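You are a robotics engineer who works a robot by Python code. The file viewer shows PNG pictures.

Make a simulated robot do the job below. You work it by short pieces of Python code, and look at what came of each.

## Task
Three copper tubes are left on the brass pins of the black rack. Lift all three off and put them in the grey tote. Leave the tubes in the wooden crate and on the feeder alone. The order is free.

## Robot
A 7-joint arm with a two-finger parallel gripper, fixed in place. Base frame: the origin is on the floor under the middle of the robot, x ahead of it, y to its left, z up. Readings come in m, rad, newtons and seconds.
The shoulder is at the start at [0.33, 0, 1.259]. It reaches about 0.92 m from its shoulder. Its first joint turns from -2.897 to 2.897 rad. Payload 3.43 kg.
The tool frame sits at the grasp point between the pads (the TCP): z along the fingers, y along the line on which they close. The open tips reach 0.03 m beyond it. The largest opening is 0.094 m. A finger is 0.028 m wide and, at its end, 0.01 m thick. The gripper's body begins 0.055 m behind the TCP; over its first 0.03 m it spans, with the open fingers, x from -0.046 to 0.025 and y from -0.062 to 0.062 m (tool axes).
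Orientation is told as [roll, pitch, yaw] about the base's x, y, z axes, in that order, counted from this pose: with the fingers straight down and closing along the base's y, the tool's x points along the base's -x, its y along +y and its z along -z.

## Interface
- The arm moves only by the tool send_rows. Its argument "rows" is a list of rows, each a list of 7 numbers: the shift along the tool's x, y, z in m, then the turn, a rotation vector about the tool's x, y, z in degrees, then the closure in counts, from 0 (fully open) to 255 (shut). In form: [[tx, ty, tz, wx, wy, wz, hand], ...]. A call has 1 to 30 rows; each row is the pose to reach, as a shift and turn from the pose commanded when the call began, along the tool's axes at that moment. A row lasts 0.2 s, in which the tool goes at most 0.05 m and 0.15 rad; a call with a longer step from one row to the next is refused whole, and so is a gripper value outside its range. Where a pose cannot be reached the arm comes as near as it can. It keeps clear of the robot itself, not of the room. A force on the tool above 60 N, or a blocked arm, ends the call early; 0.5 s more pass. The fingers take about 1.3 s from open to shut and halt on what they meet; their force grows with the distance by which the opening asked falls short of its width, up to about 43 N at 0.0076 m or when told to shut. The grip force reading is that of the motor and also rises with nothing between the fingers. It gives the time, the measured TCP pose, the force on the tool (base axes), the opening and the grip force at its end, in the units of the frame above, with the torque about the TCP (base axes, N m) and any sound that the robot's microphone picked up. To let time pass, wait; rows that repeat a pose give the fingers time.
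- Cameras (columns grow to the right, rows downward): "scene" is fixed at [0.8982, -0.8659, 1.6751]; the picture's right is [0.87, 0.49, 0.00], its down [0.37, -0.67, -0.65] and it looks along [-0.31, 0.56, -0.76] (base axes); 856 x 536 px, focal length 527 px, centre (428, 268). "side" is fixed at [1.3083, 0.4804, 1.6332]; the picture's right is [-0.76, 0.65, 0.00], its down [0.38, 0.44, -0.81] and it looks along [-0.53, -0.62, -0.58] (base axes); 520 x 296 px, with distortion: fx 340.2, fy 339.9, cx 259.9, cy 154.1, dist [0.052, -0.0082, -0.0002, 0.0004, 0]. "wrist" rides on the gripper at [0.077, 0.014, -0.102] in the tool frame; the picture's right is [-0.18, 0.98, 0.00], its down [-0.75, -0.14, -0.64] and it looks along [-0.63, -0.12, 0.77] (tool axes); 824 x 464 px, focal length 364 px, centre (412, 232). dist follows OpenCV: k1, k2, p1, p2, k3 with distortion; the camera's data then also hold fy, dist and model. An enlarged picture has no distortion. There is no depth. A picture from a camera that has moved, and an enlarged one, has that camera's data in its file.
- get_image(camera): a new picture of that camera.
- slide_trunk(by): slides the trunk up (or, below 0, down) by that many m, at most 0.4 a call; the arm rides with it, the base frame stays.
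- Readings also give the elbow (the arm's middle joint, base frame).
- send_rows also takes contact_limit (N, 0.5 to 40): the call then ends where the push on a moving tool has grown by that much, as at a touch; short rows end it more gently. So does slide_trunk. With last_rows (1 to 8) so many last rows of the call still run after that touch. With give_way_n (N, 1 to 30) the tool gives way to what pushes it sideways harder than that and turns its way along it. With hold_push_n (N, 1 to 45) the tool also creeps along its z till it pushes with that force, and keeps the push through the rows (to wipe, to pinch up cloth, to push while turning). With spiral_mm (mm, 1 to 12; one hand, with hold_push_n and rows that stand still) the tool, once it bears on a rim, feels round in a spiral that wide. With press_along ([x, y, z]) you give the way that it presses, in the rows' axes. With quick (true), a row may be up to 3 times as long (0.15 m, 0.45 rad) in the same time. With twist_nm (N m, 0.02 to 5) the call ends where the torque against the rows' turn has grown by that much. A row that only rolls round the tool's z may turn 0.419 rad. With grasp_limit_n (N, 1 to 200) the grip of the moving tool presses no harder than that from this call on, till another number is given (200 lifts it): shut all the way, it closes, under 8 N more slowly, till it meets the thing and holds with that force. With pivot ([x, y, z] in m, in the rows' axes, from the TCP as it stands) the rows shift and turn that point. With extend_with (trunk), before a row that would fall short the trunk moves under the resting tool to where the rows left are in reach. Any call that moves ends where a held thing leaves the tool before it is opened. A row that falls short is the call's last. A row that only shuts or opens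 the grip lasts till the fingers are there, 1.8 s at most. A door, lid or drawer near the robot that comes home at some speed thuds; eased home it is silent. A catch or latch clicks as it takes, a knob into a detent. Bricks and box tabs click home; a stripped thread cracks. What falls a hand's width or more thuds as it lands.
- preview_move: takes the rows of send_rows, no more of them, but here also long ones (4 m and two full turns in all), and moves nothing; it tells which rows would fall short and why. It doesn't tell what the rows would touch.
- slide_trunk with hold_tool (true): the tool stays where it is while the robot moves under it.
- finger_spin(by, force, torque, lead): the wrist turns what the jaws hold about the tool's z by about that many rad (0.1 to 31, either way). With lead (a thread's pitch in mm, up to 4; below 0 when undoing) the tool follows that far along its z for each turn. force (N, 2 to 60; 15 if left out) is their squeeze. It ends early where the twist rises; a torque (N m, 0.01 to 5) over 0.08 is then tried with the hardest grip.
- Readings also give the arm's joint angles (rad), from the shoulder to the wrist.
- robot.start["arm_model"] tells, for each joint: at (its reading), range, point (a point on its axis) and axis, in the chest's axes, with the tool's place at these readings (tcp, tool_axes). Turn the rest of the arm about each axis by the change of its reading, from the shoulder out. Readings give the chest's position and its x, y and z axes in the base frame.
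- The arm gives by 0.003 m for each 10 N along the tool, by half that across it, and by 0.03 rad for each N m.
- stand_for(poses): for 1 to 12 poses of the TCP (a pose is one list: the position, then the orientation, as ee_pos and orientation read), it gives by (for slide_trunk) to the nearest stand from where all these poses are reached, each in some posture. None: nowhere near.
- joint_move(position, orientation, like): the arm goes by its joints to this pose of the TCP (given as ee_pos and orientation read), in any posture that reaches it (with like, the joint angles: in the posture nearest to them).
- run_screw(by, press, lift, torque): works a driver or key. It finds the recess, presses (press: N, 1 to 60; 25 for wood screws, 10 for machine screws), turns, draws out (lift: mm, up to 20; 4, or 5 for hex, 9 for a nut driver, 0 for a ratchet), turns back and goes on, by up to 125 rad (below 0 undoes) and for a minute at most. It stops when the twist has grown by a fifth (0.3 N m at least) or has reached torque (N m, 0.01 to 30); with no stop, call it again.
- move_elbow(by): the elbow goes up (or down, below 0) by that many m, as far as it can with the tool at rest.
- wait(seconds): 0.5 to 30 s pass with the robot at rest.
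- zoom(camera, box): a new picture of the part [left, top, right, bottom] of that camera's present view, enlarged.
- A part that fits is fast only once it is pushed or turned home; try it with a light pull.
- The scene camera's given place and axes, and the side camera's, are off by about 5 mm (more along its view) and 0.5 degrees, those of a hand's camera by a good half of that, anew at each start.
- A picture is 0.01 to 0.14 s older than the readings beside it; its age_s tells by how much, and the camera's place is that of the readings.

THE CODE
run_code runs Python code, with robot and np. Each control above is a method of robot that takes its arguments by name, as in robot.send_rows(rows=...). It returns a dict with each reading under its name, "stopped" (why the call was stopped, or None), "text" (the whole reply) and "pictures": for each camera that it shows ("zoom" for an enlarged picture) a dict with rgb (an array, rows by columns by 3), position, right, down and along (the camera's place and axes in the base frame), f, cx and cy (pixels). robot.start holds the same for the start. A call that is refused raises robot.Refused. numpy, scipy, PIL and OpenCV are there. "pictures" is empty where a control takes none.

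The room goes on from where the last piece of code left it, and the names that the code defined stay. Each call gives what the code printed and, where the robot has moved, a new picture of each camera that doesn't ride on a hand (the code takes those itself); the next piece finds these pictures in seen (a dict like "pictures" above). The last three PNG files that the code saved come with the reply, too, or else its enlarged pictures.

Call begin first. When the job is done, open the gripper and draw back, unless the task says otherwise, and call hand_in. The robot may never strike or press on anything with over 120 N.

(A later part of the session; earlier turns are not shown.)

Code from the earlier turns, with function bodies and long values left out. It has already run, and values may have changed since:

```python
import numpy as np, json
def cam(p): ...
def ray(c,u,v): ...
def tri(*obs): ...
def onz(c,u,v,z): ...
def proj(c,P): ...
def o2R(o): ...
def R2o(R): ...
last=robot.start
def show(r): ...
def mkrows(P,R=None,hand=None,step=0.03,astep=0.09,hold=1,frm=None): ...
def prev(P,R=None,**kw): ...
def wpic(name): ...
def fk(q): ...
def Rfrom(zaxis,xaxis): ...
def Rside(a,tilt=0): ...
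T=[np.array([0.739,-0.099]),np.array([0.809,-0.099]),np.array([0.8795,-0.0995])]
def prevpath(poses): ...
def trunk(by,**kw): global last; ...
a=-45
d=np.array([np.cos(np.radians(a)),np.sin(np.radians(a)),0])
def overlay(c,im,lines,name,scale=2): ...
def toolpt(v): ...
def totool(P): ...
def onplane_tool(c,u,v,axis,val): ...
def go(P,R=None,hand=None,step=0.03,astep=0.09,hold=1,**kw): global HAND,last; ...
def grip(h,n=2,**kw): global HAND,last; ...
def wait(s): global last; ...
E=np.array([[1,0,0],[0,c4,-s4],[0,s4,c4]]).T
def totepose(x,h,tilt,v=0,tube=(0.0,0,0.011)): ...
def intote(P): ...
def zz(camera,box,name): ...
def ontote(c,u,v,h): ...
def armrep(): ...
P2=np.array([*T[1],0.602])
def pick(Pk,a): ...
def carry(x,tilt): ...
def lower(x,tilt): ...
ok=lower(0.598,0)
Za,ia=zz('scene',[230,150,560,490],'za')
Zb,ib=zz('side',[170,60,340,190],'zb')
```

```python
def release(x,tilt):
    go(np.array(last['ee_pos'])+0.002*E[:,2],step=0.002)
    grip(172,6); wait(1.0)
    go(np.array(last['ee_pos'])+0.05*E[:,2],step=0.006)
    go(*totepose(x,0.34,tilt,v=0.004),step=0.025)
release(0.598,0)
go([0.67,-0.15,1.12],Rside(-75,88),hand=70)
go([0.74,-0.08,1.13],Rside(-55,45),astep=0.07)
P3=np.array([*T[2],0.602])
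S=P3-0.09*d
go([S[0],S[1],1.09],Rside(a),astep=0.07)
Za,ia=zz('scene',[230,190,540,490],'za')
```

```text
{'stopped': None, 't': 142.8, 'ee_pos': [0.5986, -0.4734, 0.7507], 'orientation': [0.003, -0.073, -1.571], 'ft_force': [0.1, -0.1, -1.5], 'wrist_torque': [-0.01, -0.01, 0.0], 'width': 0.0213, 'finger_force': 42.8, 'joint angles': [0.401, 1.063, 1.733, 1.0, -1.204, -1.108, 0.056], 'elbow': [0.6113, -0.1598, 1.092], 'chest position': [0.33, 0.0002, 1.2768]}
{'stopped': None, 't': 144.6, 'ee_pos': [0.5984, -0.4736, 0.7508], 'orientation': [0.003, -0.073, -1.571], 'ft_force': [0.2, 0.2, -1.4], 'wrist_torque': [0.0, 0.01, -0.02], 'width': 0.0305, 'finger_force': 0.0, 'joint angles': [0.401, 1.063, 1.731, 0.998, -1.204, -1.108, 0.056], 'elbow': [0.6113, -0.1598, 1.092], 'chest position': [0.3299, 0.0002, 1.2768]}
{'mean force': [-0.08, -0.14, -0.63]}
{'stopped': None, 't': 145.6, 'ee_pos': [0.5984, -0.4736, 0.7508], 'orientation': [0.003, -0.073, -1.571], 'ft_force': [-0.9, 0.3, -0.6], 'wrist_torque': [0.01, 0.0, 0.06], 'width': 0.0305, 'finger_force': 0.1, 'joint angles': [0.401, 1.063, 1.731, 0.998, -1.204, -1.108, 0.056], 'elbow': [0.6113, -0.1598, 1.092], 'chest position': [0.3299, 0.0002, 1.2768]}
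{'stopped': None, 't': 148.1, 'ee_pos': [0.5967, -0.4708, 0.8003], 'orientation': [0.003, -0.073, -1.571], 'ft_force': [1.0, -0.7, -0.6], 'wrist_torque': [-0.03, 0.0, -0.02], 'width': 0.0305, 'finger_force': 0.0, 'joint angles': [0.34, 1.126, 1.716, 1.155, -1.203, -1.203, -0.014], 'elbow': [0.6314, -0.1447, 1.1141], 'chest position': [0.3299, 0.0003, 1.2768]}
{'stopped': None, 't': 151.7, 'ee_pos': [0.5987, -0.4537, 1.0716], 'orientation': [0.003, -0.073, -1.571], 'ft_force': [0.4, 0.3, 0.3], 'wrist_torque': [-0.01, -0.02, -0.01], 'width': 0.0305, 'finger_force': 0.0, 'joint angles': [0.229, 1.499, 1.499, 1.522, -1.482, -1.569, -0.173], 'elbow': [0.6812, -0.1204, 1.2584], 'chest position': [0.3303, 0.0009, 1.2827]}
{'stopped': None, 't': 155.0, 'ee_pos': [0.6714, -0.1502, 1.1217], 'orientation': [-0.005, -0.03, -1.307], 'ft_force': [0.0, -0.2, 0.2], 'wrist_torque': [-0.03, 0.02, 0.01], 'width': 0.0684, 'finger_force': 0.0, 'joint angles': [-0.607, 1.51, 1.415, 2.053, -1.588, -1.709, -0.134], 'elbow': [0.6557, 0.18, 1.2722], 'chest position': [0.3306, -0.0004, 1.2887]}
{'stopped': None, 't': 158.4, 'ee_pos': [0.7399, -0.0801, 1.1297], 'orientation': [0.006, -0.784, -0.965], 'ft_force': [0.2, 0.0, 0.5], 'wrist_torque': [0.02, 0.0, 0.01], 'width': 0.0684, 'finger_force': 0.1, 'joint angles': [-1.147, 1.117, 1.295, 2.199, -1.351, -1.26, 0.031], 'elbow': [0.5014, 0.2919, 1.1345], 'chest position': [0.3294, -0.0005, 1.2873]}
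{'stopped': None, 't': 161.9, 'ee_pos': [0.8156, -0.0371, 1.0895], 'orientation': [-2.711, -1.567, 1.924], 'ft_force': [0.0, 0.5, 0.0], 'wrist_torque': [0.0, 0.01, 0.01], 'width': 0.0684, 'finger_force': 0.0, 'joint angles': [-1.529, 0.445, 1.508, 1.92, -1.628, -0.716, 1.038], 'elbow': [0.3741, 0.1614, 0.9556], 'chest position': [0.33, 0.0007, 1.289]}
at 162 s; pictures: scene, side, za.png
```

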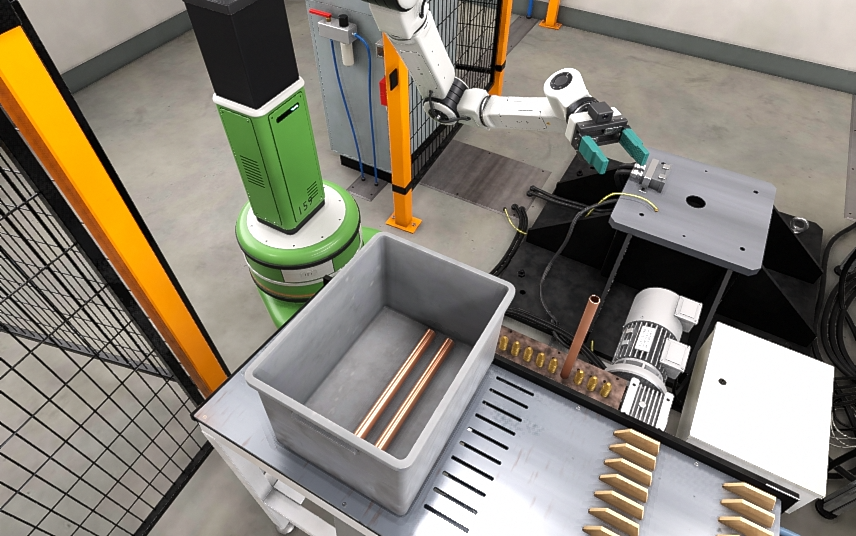

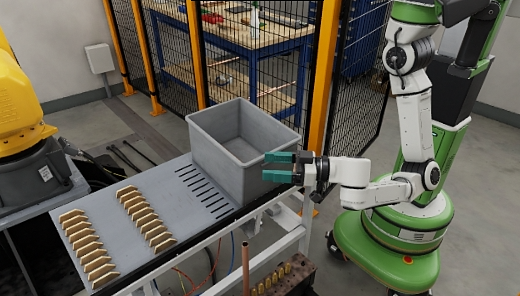

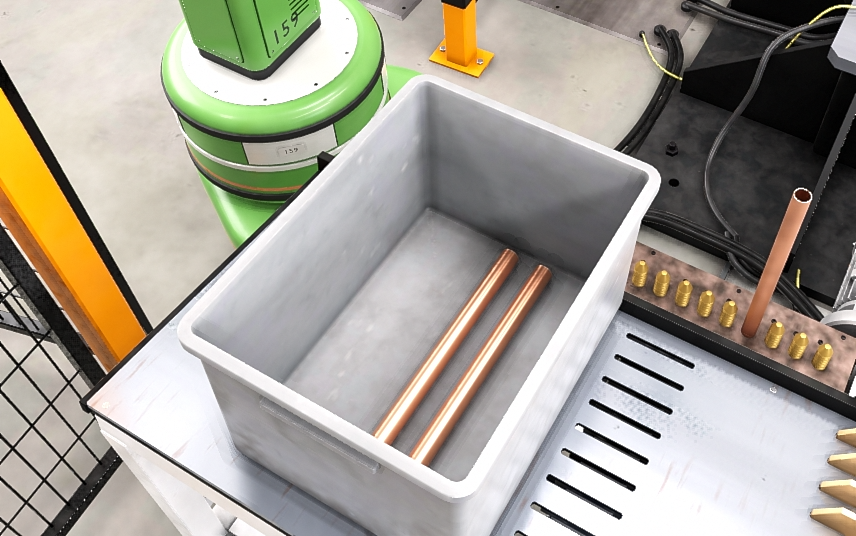

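```python
print(ontote(Za,510,255,0.011),ontote(Za,385,438,0.011))
trunk(-0.398)
r=prevpath([(S,Rside(a)),(P3-0.012*d,Rside(a)),(P3-0.012*d+[0,0,0.1],Rside(a))])
if 'every row' in r['text']:
    go(S,Rside(a),step=0.02)
    go(P3-0.055*d,Rside(a),step=0.015)
    W6,im6=wpic('w6');overlay(W6,im6,[([*t,0.5],[*t,0.768]) for t in T[2:]],'w6')
```

```text
[-0.0049  0.1632  0.011 ] [-0.0032 -0.1052  0.011 ]
{'stopped': None, 't': 167.2, 'ee_pos': [0.8164, -0.036, 0.6932], 'orientation': [-2.866, -1.567, 2.081], 'ft_force': [0.8, 0.1, 0.4], 'wrist_torque': [-0.02, 0.02, 0.03], 'width': 0.0684, 'finger_force': 0.0, 'joint angles': [-1.529, 0.45, 1.513, 1.92, -1.634, -0.709, 1.04], 'elbow': [0.3756, 0.1599, 0.5596], 'chest position': [0.331, 0.0004, 0.8925]}
[-0.086, 0.524]
every row is in reach
{'stopped': None, 't': 168.7, 'ee_pos': [0.8143, -0.0362, 0.6029], 'orientation': [-2.731, -1.568, 1.945], 'ft_force': [-0.1, -0.3, -0.5], 'wrist_torque': [0.0, 0.05, 0.02], 'width': 0.0684, 'finger_force': 0.0, 'joint angles': [-1.775, 0.265, 1.709, 1.742, -1.721, -0.819, 1.398], 'elbow': [0.3474, 0.0966, 0.5323], 'chest position': [0.3307, -0.0004, 0.8898]}
{'stopped': None, 't': 170.0, 'ee_pos': [0.8425, -0.0624, 0.6], 'orientation': [0.191, -1.564, -0.977], 'ft_force': [0.9, 0.6, -0.7], 'wrist_torque': [-0.01, -0.01, -0.01], 'width': 0.0684, 'finger_force': 0.1, 'joint angles': [-1.51, 0.281, 1.536, 1.684, -1.712, -0.737, 1.388], 'elbow': [0.3754, 0.1022, 0.5375], 'chest position': [0.3307, -0.0005, 0.8898]}
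at 170 s; pictures: scene, side, w6.png
```

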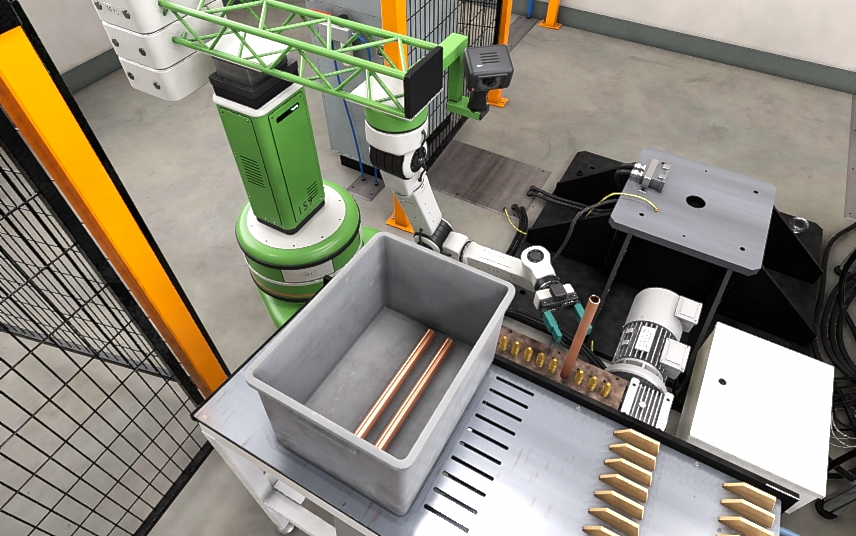

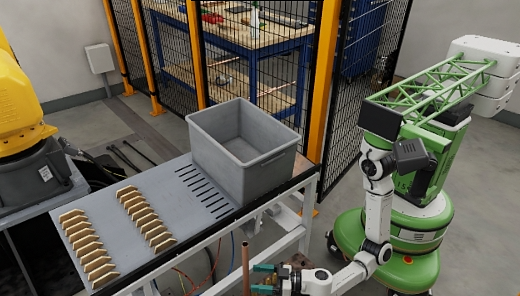

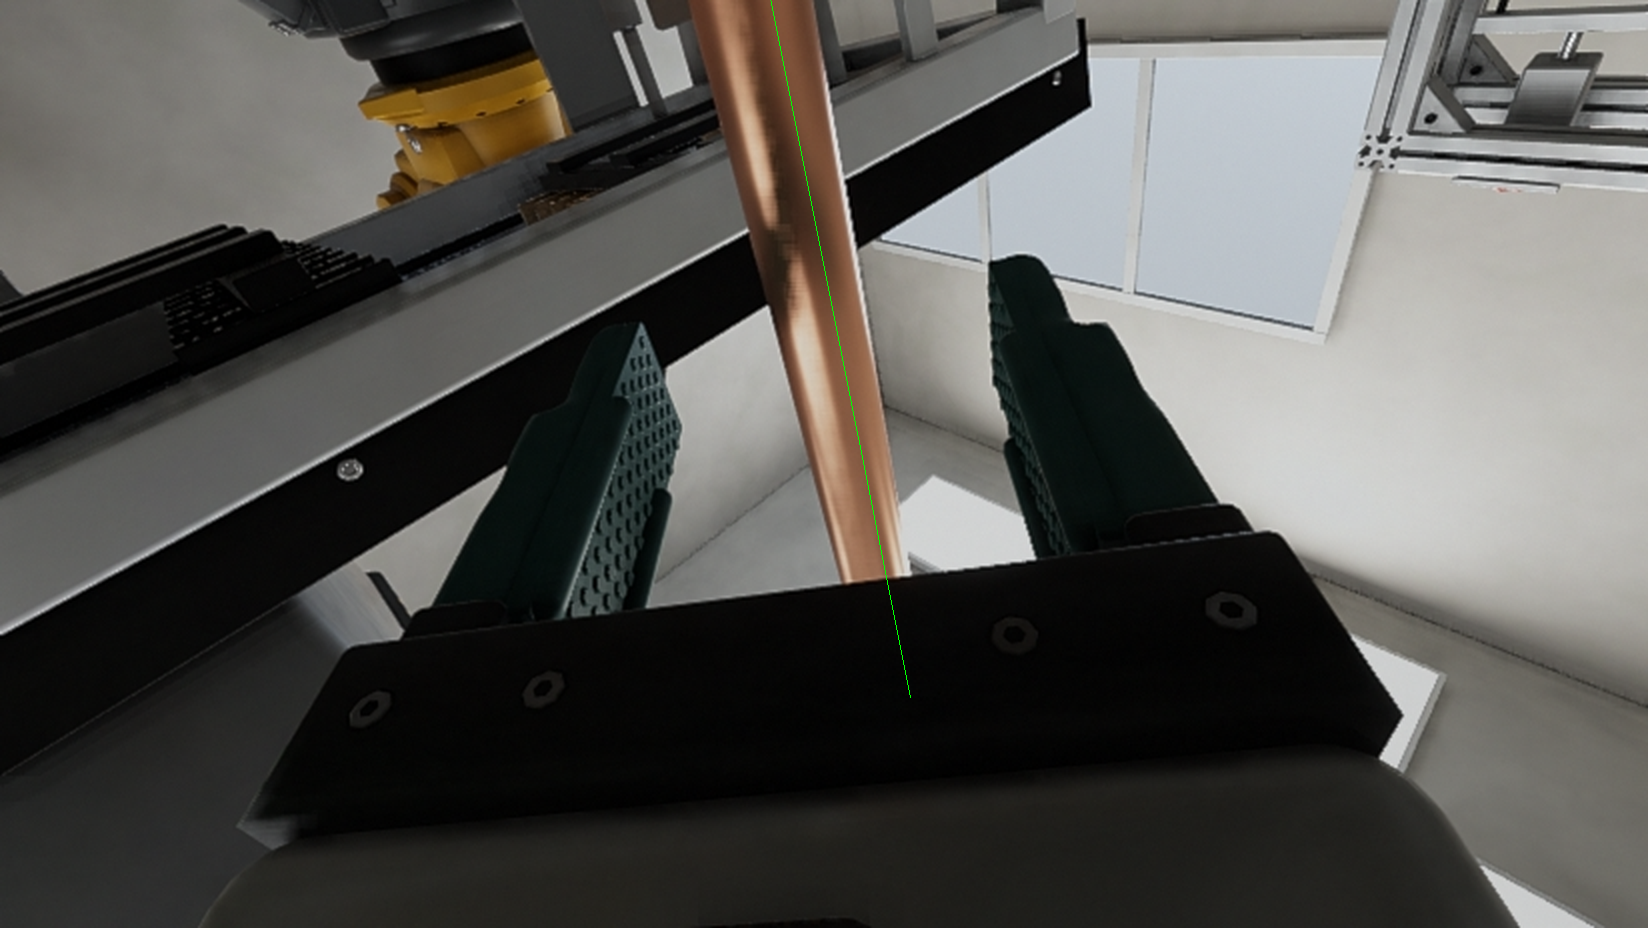

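```python
print(pick(P3,a))
Za,ia=zz('scene',[470,230,670,410],'za');Zb,ib=zz('side',[210,190,350,296],'zb')
```

```text
{'stopped': None, 't': 172.1, 'ee_pos': [0.8698, -0.0881, 0.6002], 'orientation': [-2.439, -1.57, 1.649], 'ft_force': [0.2, 0.3, 0.1], 'wrist_torque': [0.02, -0.03, 0.02], 'width': 0.0684, 'finger_force': 0.2, 'joint angles': [-1.257, 0.33, 1.407, 1.613, -1.77, -0.621, 1.412], 'elbow': [0.4037, 0.1056, 0.5422], 'chest position': [0.3308, -0.0005, 0.8898]}
tube in tool [-0.00179035 -0.00113433  0.01492642]
{'stopped': None, 't': 173.5, 'ee_pos': [0.8694, -0.0882, 0.6004], 'orientation': [-2.35, -1.568, 1.561], 'ft_force': [-0.7, 0.4, -0.9], 'wrist_torque': [0.01, -0.02, 0.03], 'width': 0.0255, 'finger_force': 0.0, 'joint angles': [-1.258, 0.328, 1.407, 1.614, -1.768, -0.621, 1.41], 'elbow': [0.4037, 0.1056, 0.5422], 'chest position': [0.3307, -0.0005, 0.8898]}
{'mean force': [-0.21, -0.02, 0.11]}
{'stopped': None, 't': 174.9, 'ee_pos': [0.8693, -0.0884, 0.6001], 'orientation': [-2.01, -1.566, 1.221], 'ft_force': [-1.1, -0.9, 0.3], 'wrist_torque': [-0.06, 0.06, 0.01], 'width': 0.0212, 'finger_force': 43.0, 'joint angles': [-1.258, 0.326, 1.407, 1.614, -1.768, -0.623, 1.41], 'elbow': [0.4037, 0.1056, 0.5422], 'chest position': [0.3307, -0.0005, 0.8898]}
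{'mean force': [-0.25, -0.16, 0.1]}
grasp z 0.6001
{'stopped': None, 't': 176.9, 'ee_pos': [0.8701, -0.0891, 0.6315], 'orientation': [-1.747, -1.564, 0.96], 'ft_force': [-0.7, -0.5, -2.6], 'wrist_torque': [-0.1, 0.11, -0.03], 'width': 0.0212, 'finger_force': 42.8, 'joint angles': [-1.244, 0.4, 1.419, 1.679, -1.726, -0.578, 1.274], 'elbow': [0.4127, 0.1307, 0.5522], 'chest position': [0.3308, -0.0005, 0.8901]}
{'stopped': None, 't': 180.1, 'ee_pos': [0.8689, -0.0883, 0.6887], 'orientation': [2.487, -1.567, 3.008], 'ft_force': [0.5, -0.6, -2.6], 'wrist_torque': [0.02, 0.0, 0.0], 'width': 0.0212, 'finger_force': 43.0, 'joint angles': [-1.203, 0.539, 1.398, 1.791, -1.618, -0.524, 1.0], 'elbow': [0.4337, 0.1683, 0.5728], 'chest position': [0.3308, -0.0005, 0.8895]}
{'stopped': None, 't': 180.7, 'ee_pos': [0.869, -0.0883, 0.6887], 'orientation': [2.472, -1.567, 3.023], 'ft_force': [-0.6, 0.0, -2.4], 'wrist_torque': [0.04, 0.01, 0.0], 'width': 0.0212, 'finger_force': 42.6, 'joint angles': [-1.203, 0.539, 1.398, 1.791, -1.618, -0.524, 1.0], 'elbow': [0.4337, 0.1683, 0.5728], 'chest position': [0.3308, -0.0004, 0.8895]}
True
at 181 s; pictures: scene, side, za.png, zb.png
```

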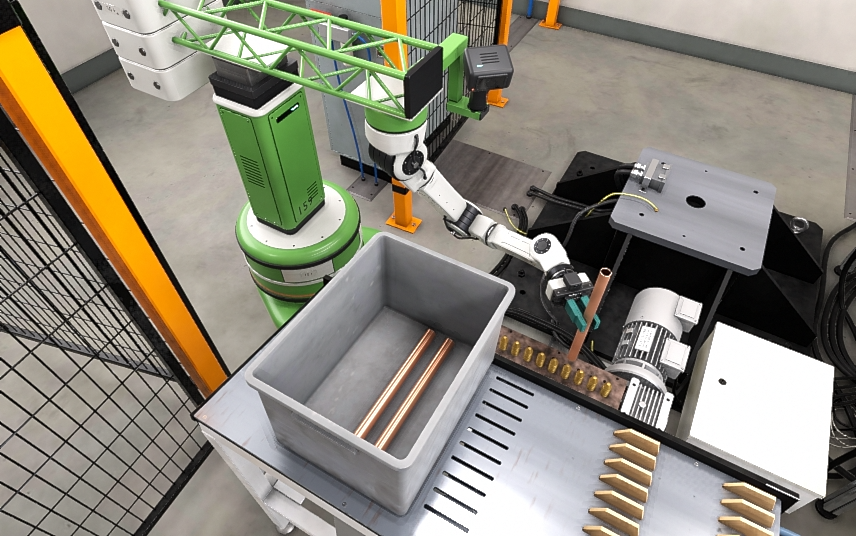

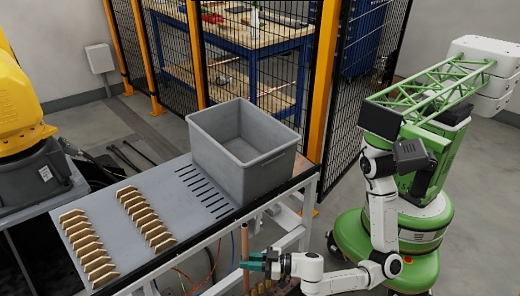

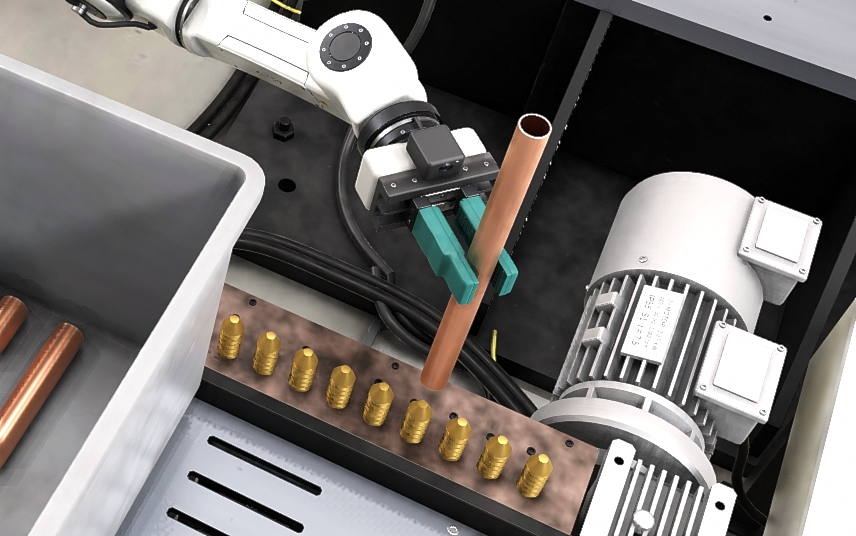

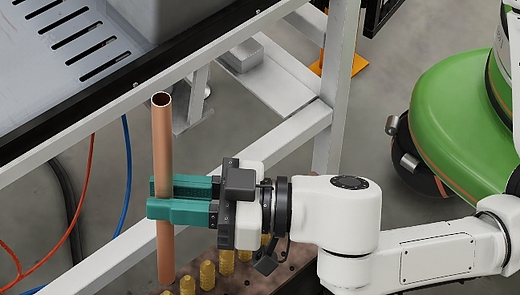

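```python
print(carry(0.554,-4))
Za,ia=zz('scene',[230,190,540,490],'za');Zb,ib=zz('side',[170,70,320,190],'zb')
for e in (-0.167,0.167):
    Pq=toolpt([e,0,0.013]);print(proj(Za,Pq),proj(Zb,Pq))
```

```text
{'stopped': None, 't': 181.8, 'ee_pos': [0.8483, -0.0675, 0.7209], 'orientation': [-1.333, -1.564, 0.548], 'ft_force': [-0.7, 0.5, -0.9], 'wrist_torque': [0.0, 0.0, -0.01], 'width': 0.0212, 'finger_force': 42.9, 'joint angles': [-1.295, 0.597, 1.424, 1.895, -1.574, -0.555, 0.857], 'elbow': [0.4241, 0.1931, 0.5861], 'chest position': [0.3307, -0.0004, 0.8897]}
{'stopped': None, 't': 187.0, 'ee_pos': [0.8476, -0.068, 1.0993], 'orientation': [-1.41, -1.564, 0.622], 'ft_force': [0.4, 0.7, -1.5], 'wrist_torque': [0.0, 0.02, 0.02], 'width': 0.0212, 'finger_force': 43.2, 'joint angles': [-1.297, 0.597, 1.431, 1.894, -1.58, -0.552, 0.864], 'elbow': [0.4211, 0.1935, 0.9666], 'chest position': [0.3296, -0.0005, 1.2706]}
[-0.466, 0.144]
{'stopped': None, 't': 190.3, 'ee_pos': [0.7193, -0.08, 1.1311], 'orientation': [0.01, -0.789, -0.962], 'ft_force': [1.4, 0.6, -1.5], 'wrist_torque': [0.02, 0.0, -0.03], 'width': 0.0212, 'finger_force': 43.4, 'joint angles': [-1.18, 1.192, 1.307, 2.269, -1.386, -1.22, -0.047], 'elbow': [0.496, 0.3061, 1.144], 'chest position': [0.3295, -0.0005, 1.2706]}
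{'stopped': None, 't': 193.9, 'ee_pos': [0.669, -0.1501, 1.1194], 'orientation': [-0.006, -0.033, -1.31], 'ft_force': [-0.1, 0.2, -1.6], 'wrist_torque': [0.0, -0.01, 0.0], 'width': 0.0212, 'finger_force': 42.8, 'joint angles': [-0.618, 1.574, 1.438, 2.056, -1.639, -1.653, -0.131], 'elbow': [0.6534, 0.1838, 1.2846], 'chest position': [0.331, 0.0014, 1.279]}
{'stopped': None, 't': 197.4, 'ee_pos': [0.5565, -0.4516, 1.0902], 'orientation': [-0.069, -0.065, -1.571], 'ft_force': [-0.5, 0.7, -1.7], 'wrist_torque': [0.0, 0.02, 0.0], 'width': 0.0212, 'finger_force': 42.8, 'joint angles': [0.25, 1.518, 1.497, 1.581, -1.569, -1.564, -0.255], 'elbow': [0.6817, -0.1309, 1.269], 'chest position': [0.3306, 0.0003, 1.2858]}
{'stopped': None, 't': 199.4, 'ee_pos': [0.5545, -0.4611, 0.9763], 'orientation': [-0.07, -0.066, -1.573], 'ft_force': [0.1, -0.3, -2.2], 'wrist_torque': [0.01, 0.02, 0.0], 'width': 0.0212, 'finger_force': 43.4, 'joint angles': [0.272, 1.361, 1.616, 1.517, -1.417, -1.436, -0.22], 'elbow': [0.6702, -0.1343, 1.2048], 'chest position': [0.3313, 0.0006, 1.284]}
wrist [-0.0353  0.0032  0.4621] forearm [0.0782 0.2053 0.4849] elbow [0.0662 0.3144 0.5059]
True
[280.08454334 340.64389733] [213.92756782  68.43782348]
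[483.31814234  99.61351349] [343.21240952 156.65669415]
at 199 s; pictures: scene, side, za.png, zb.png
```

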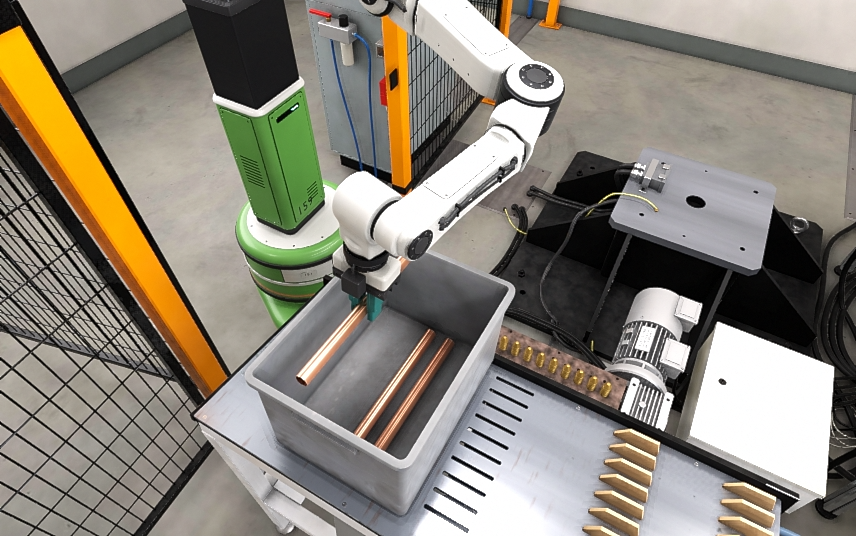

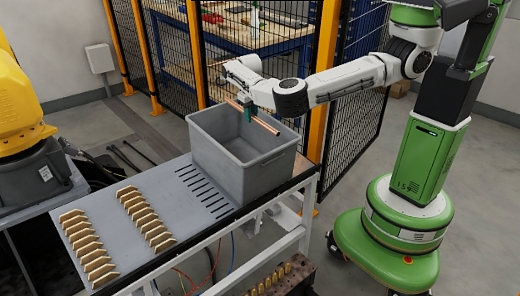

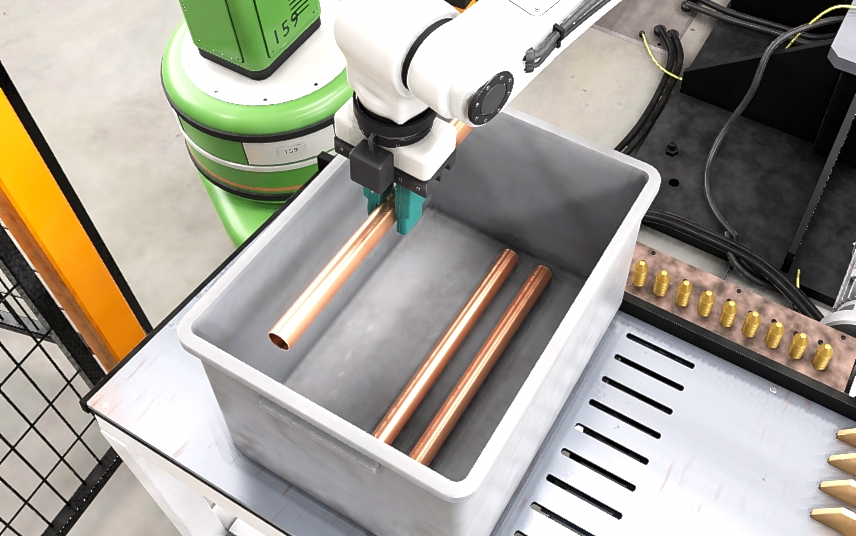

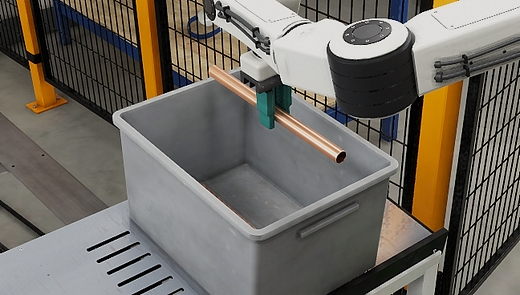

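```python
ok=lower(0.554,-4);print(ok)
W10,im=wpic('w10')
Za,ia=zz('scene',[230,150,560,490],'za')
```

```text
{'stopped': None, 't': 204.6, 'ee_pos': [0.5538, -0.4665, 0.8637], 'orientation': [-0.068, -0.068, -1.573], 'ft_force': [0.0, -0.8, -1.4], 'wrist_torque': [0.03, 0.01, -0.01], 'width': 0.0212, 'finger_force': 42.3, 'joint angles': [0.316, 1.208, 1.724, 1.344, -1.304, -1.276, -0.134], 'elbow': [0.6451, -0.1403, 1.1463], 'chest position': [0.3305, 0.0004, 1.2846]}
wrist [-0.035   0.0044  0.347 ] forearm [0.0623 0.2075 0.4061] elbow [0.0425 0.3092 0.4479]
{'stopped': None, 't': 208.6, 'ee_pos': [0.5557, -0.4731, 0.7776], 'orientation': [-0.072, -0.073, -1.566], 'ft_force': [0.0, -0.4, -2.7], 'wrist_torque': [0.01, 0.01, -0.01], 'width': 0.0212, 'finger_force': 43.3, 'joint angles': [0.38, 1.073, 1.742, 1.129, -1.243, -1.15, -0.028], 'elbow': [0.6148, -0.1562, 1.1041], 'chest position': [0.3305, 0.0003, 1.2847]}
wrist [-0.0336  0.0054  0.2602] forearm [0.042  0.2084 0.3457] elbow [0.0124 0.3006 0.4016]
{'stopped': "stopped in row 20: the force on the tool changed by as much as was asked; the commanded pose now lies on the row's line, as far along as the tool got", 't': 213.0, 'ee_pos': [0.5542, -0.4755, 0.7488], 'orientation': [-0.072, -0.073, -1.564], 'ft_force': [-0.4, -0.3, -0.9], 'wrist_torque': [0.0, -0.02, 0.04], 'width': 0.0212, 'finger_force': 42.8, 'joint angles': [0.419, 1.037, 1.749, 1.035, -1.246, -1.098, 0.016], 'elbow': [0.6042, -0.1626, 1.0928], 'chest position': [0.3301, -0.0004, 1.2853]}
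!! err 0.0082 {'stopped in row 20': "the force on the tool changed by as much as was asked; the commanded pose now lies on the row's line, as far along as the tool got"}
wrist [-0.0347  0.004   0.2323] forearm [0.0327 0.2047 0.3292] elbow [-0.0005  0.2925  0.3899]
tube at [-0.0506  0.0036  0.0161]
True
at 213 s; pictures: scene, side, w10.png, za.png
```

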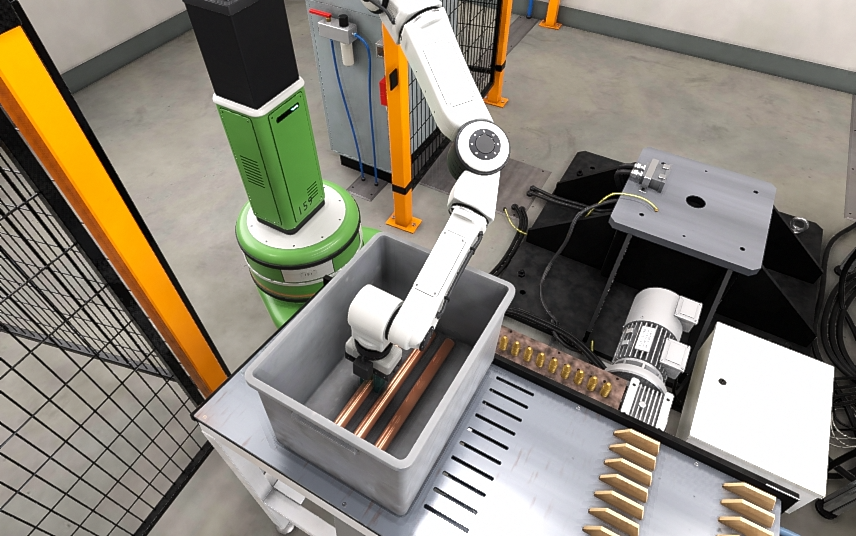

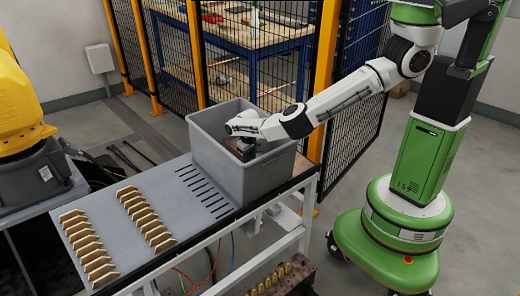

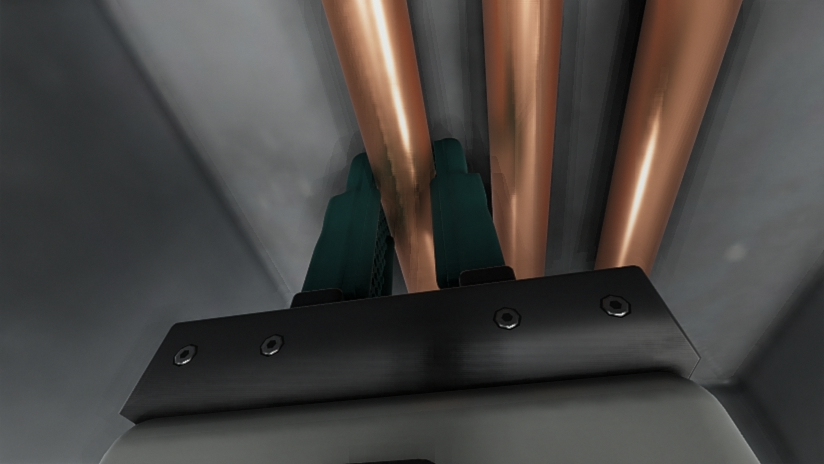

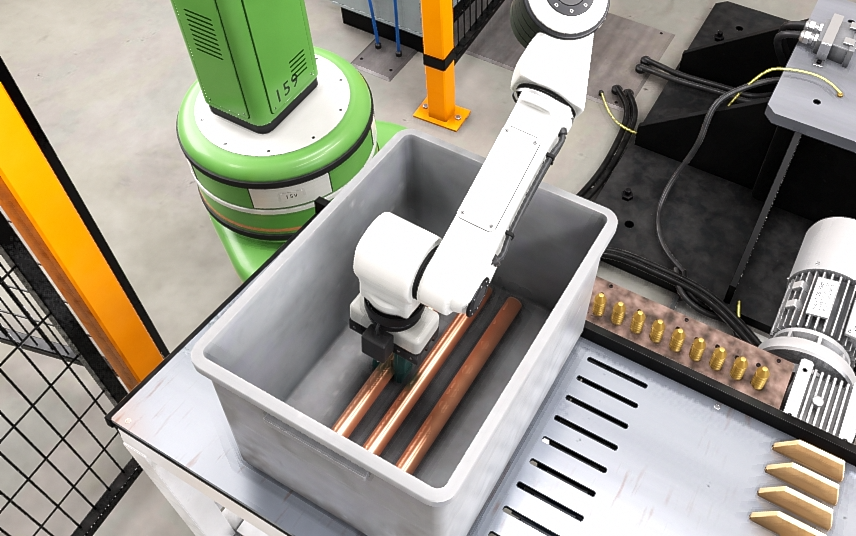

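```python
release(0.565,-3)
go([0.60,-0.36,1.20],Rfrom([0,0.15,-1],[0,1,0]),hand=0)
W13,im=wpic('w13')
go([0.58,-0.14,1.22],Rside(-60,90))
wait(2)
Za,ia=zz('scene',[230,190,660,530],'za')
```

```text
{'stopped': None, 't': 213.7, 'ee_pos': [0.5533, -0.4759, 0.7498], 'orientation': [-0.072, -0.073, -1.566], 'ft_force': [-1.6, 0.2, -2.1], 'wrist_torque': [-0.01, -0.01, -0.01], 'width': 0.0212, 'finger_force': 43.1, 'joint angles': [0.415, 1.038, 1.751, 1.044, -1.246, -1.101, 0.012], 'elbow': [0.6042, -0.1626, 1.0928], 'chest position': [0.3301, -0.0005, 1.2853]}
{'stopped': None, 't': 215.5, 'ee_pos': [0.5536, -0.4761, 0.7503], 'orientation': [-0.072, -0.073, -1.564], 'ft_force': [-0.5, -0.1, 0.7], 'wrist_torque': [0.0, -0.03, -0.04], 'width': 0.0304, 'finger_force': 0.0, 'joint angles': [0.415, 1.038, 1.749, 1.042, -1.246, -1.101, 0.012], 'elbow': [0.6039, -0.1621, 1.0913], 'chest position': [0.33, -0.0004, 1.2853]}
{'mean force': [-0.15, -0.08, -0.44]}
{'stopped': None, 't': 216.5, 'ee_pos': [0.5536, -0.4761, 0.7503], 'orientation': [-0.072, -0.073, -1.566], 'ft_force': [-0.2, -0.3, 0.2], 'wrist_torque': [0.02, -0.02, 0.01], 'width': 0.0304, 'finger_force': 0.1, 'joint angles': [0.415, 1.038, 1.749, 1.042, -1.246, -1.101, 0.012], 'elbow': [0.6039, -0.1621, 1.0913], 'chest position': [0.33, -0.0004, 1.2853]}
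{'stopped': None, 't': 219.0, 'ee_pos': [0.5547, -0.4718, 0.8017], 'orientation': [-0.072, -0.073, -1.564], 'ft_force': [-0.3, 0.2, -0.1], 'wrist_torque': [-0.01, 0.02, 0.0], 'width': 0.0304, 'finger_force': 0.0, 'joint angles': [0.358, 1.103, 1.731, 1.196, -1.244, -1.192, -0.061], 'elbow': [0.6243, -0.1495, 1.1141], 'chest position': [0.33, -0.0004, 1.2853]}
{'stopped': None, 't': 222.4, 'ee_pos': [0.5648, -0.4551, 1.0724], 'orientation': [-0.054, -0.066, -1.576], 'ft_force': [0.5, 0.3, -0.6], 'wrist_torque': [0.01, 0.05, 0.03], 'width': 0.0304, 'finger_force': 0.1, 'joint angles': [0.253, 1.48, 1.51, 1.559, -1.517, -1.553, -0.229], 'elbow': [0.6784, -0.128, 1.2611], 'chest position': [0.3311, -0.0001, 1.2887]}
{'stopped': None, 't': 224.4, 'ee_pos': [0.5982, -0.3585, 1.1997], 'orientation': [0.001, 0.146, -1.574], 'ft_force': [-0.5, -0.5, 0.4], 'wrist_torque': [-0.04, 0.01, 0.03], 'width': 0.0938, 'finger_force': 0.2, 'joint angles': [0.096, 1.805, 1.501, 1.641, -1.834, -1.768, -0.18], 'elbow': [0.6847, -0.0736, 1.3769], 'chest position': [0.3301, 0.0, 1.2874]}
{'stopped': None, 't': 226.9, 'ee_pos': [0.5794, -0.1421, 1.2232], 'orientation': [0.008, 0.004, -1.045], 'ft_force': [0.4, -0.5, 0.2], 'wrist_torque': [-0.02, 0.02, -0.02], 'width': 0.0938, 'finger_force': 0.0, 'joint angles': [-0.618, 1.805, 1.257, 2.238, -1.944, -1.672, -0.63], 'elbow': [0.6443, 0.1778, 1.3845], 'chest position': [0.3305, 0.0008, 1.2854]}
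{'stopped': None, 't': 228.9, 'ee_pos': [0.5795, -0.1422, 1.2232], 'orientation': [0.008, 0.005, -1.045], 'ft_force': [-0.3, 0.3, -0.8], 'wrist_torque': [0.02, -0.03, 0.0], 'width': 0.0938, 'finger_force': 0.1, 'joint angles': [-0.616, 1.805, 1.258, 2.236, -1.944, -1.672, -0.63], 'elbow': [0.642, 0.1755, 1.3817], 'chest position': [0.3304, 0.0009, 1.2854]}
at 229 s; pictures: scene, side, w13.png, za.png
```

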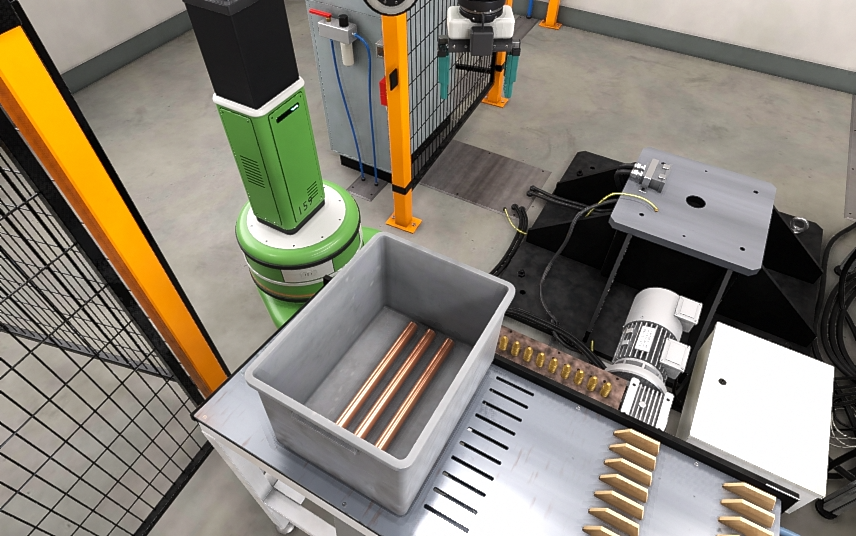

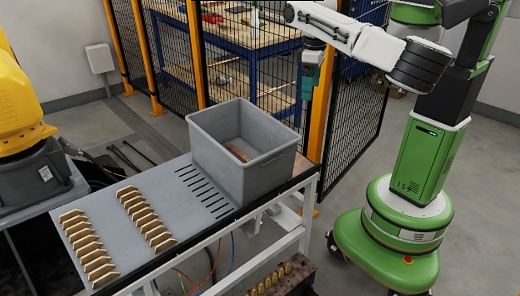

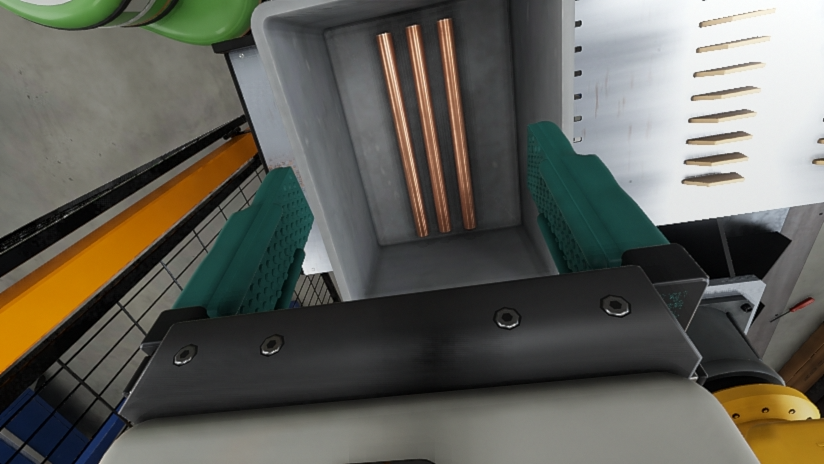

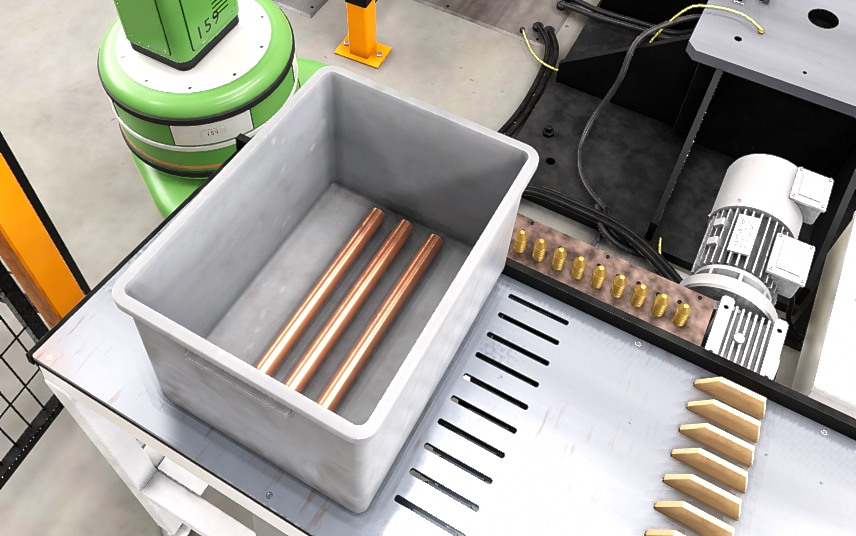

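Request:
hand_in()

```text
Handed in.
```

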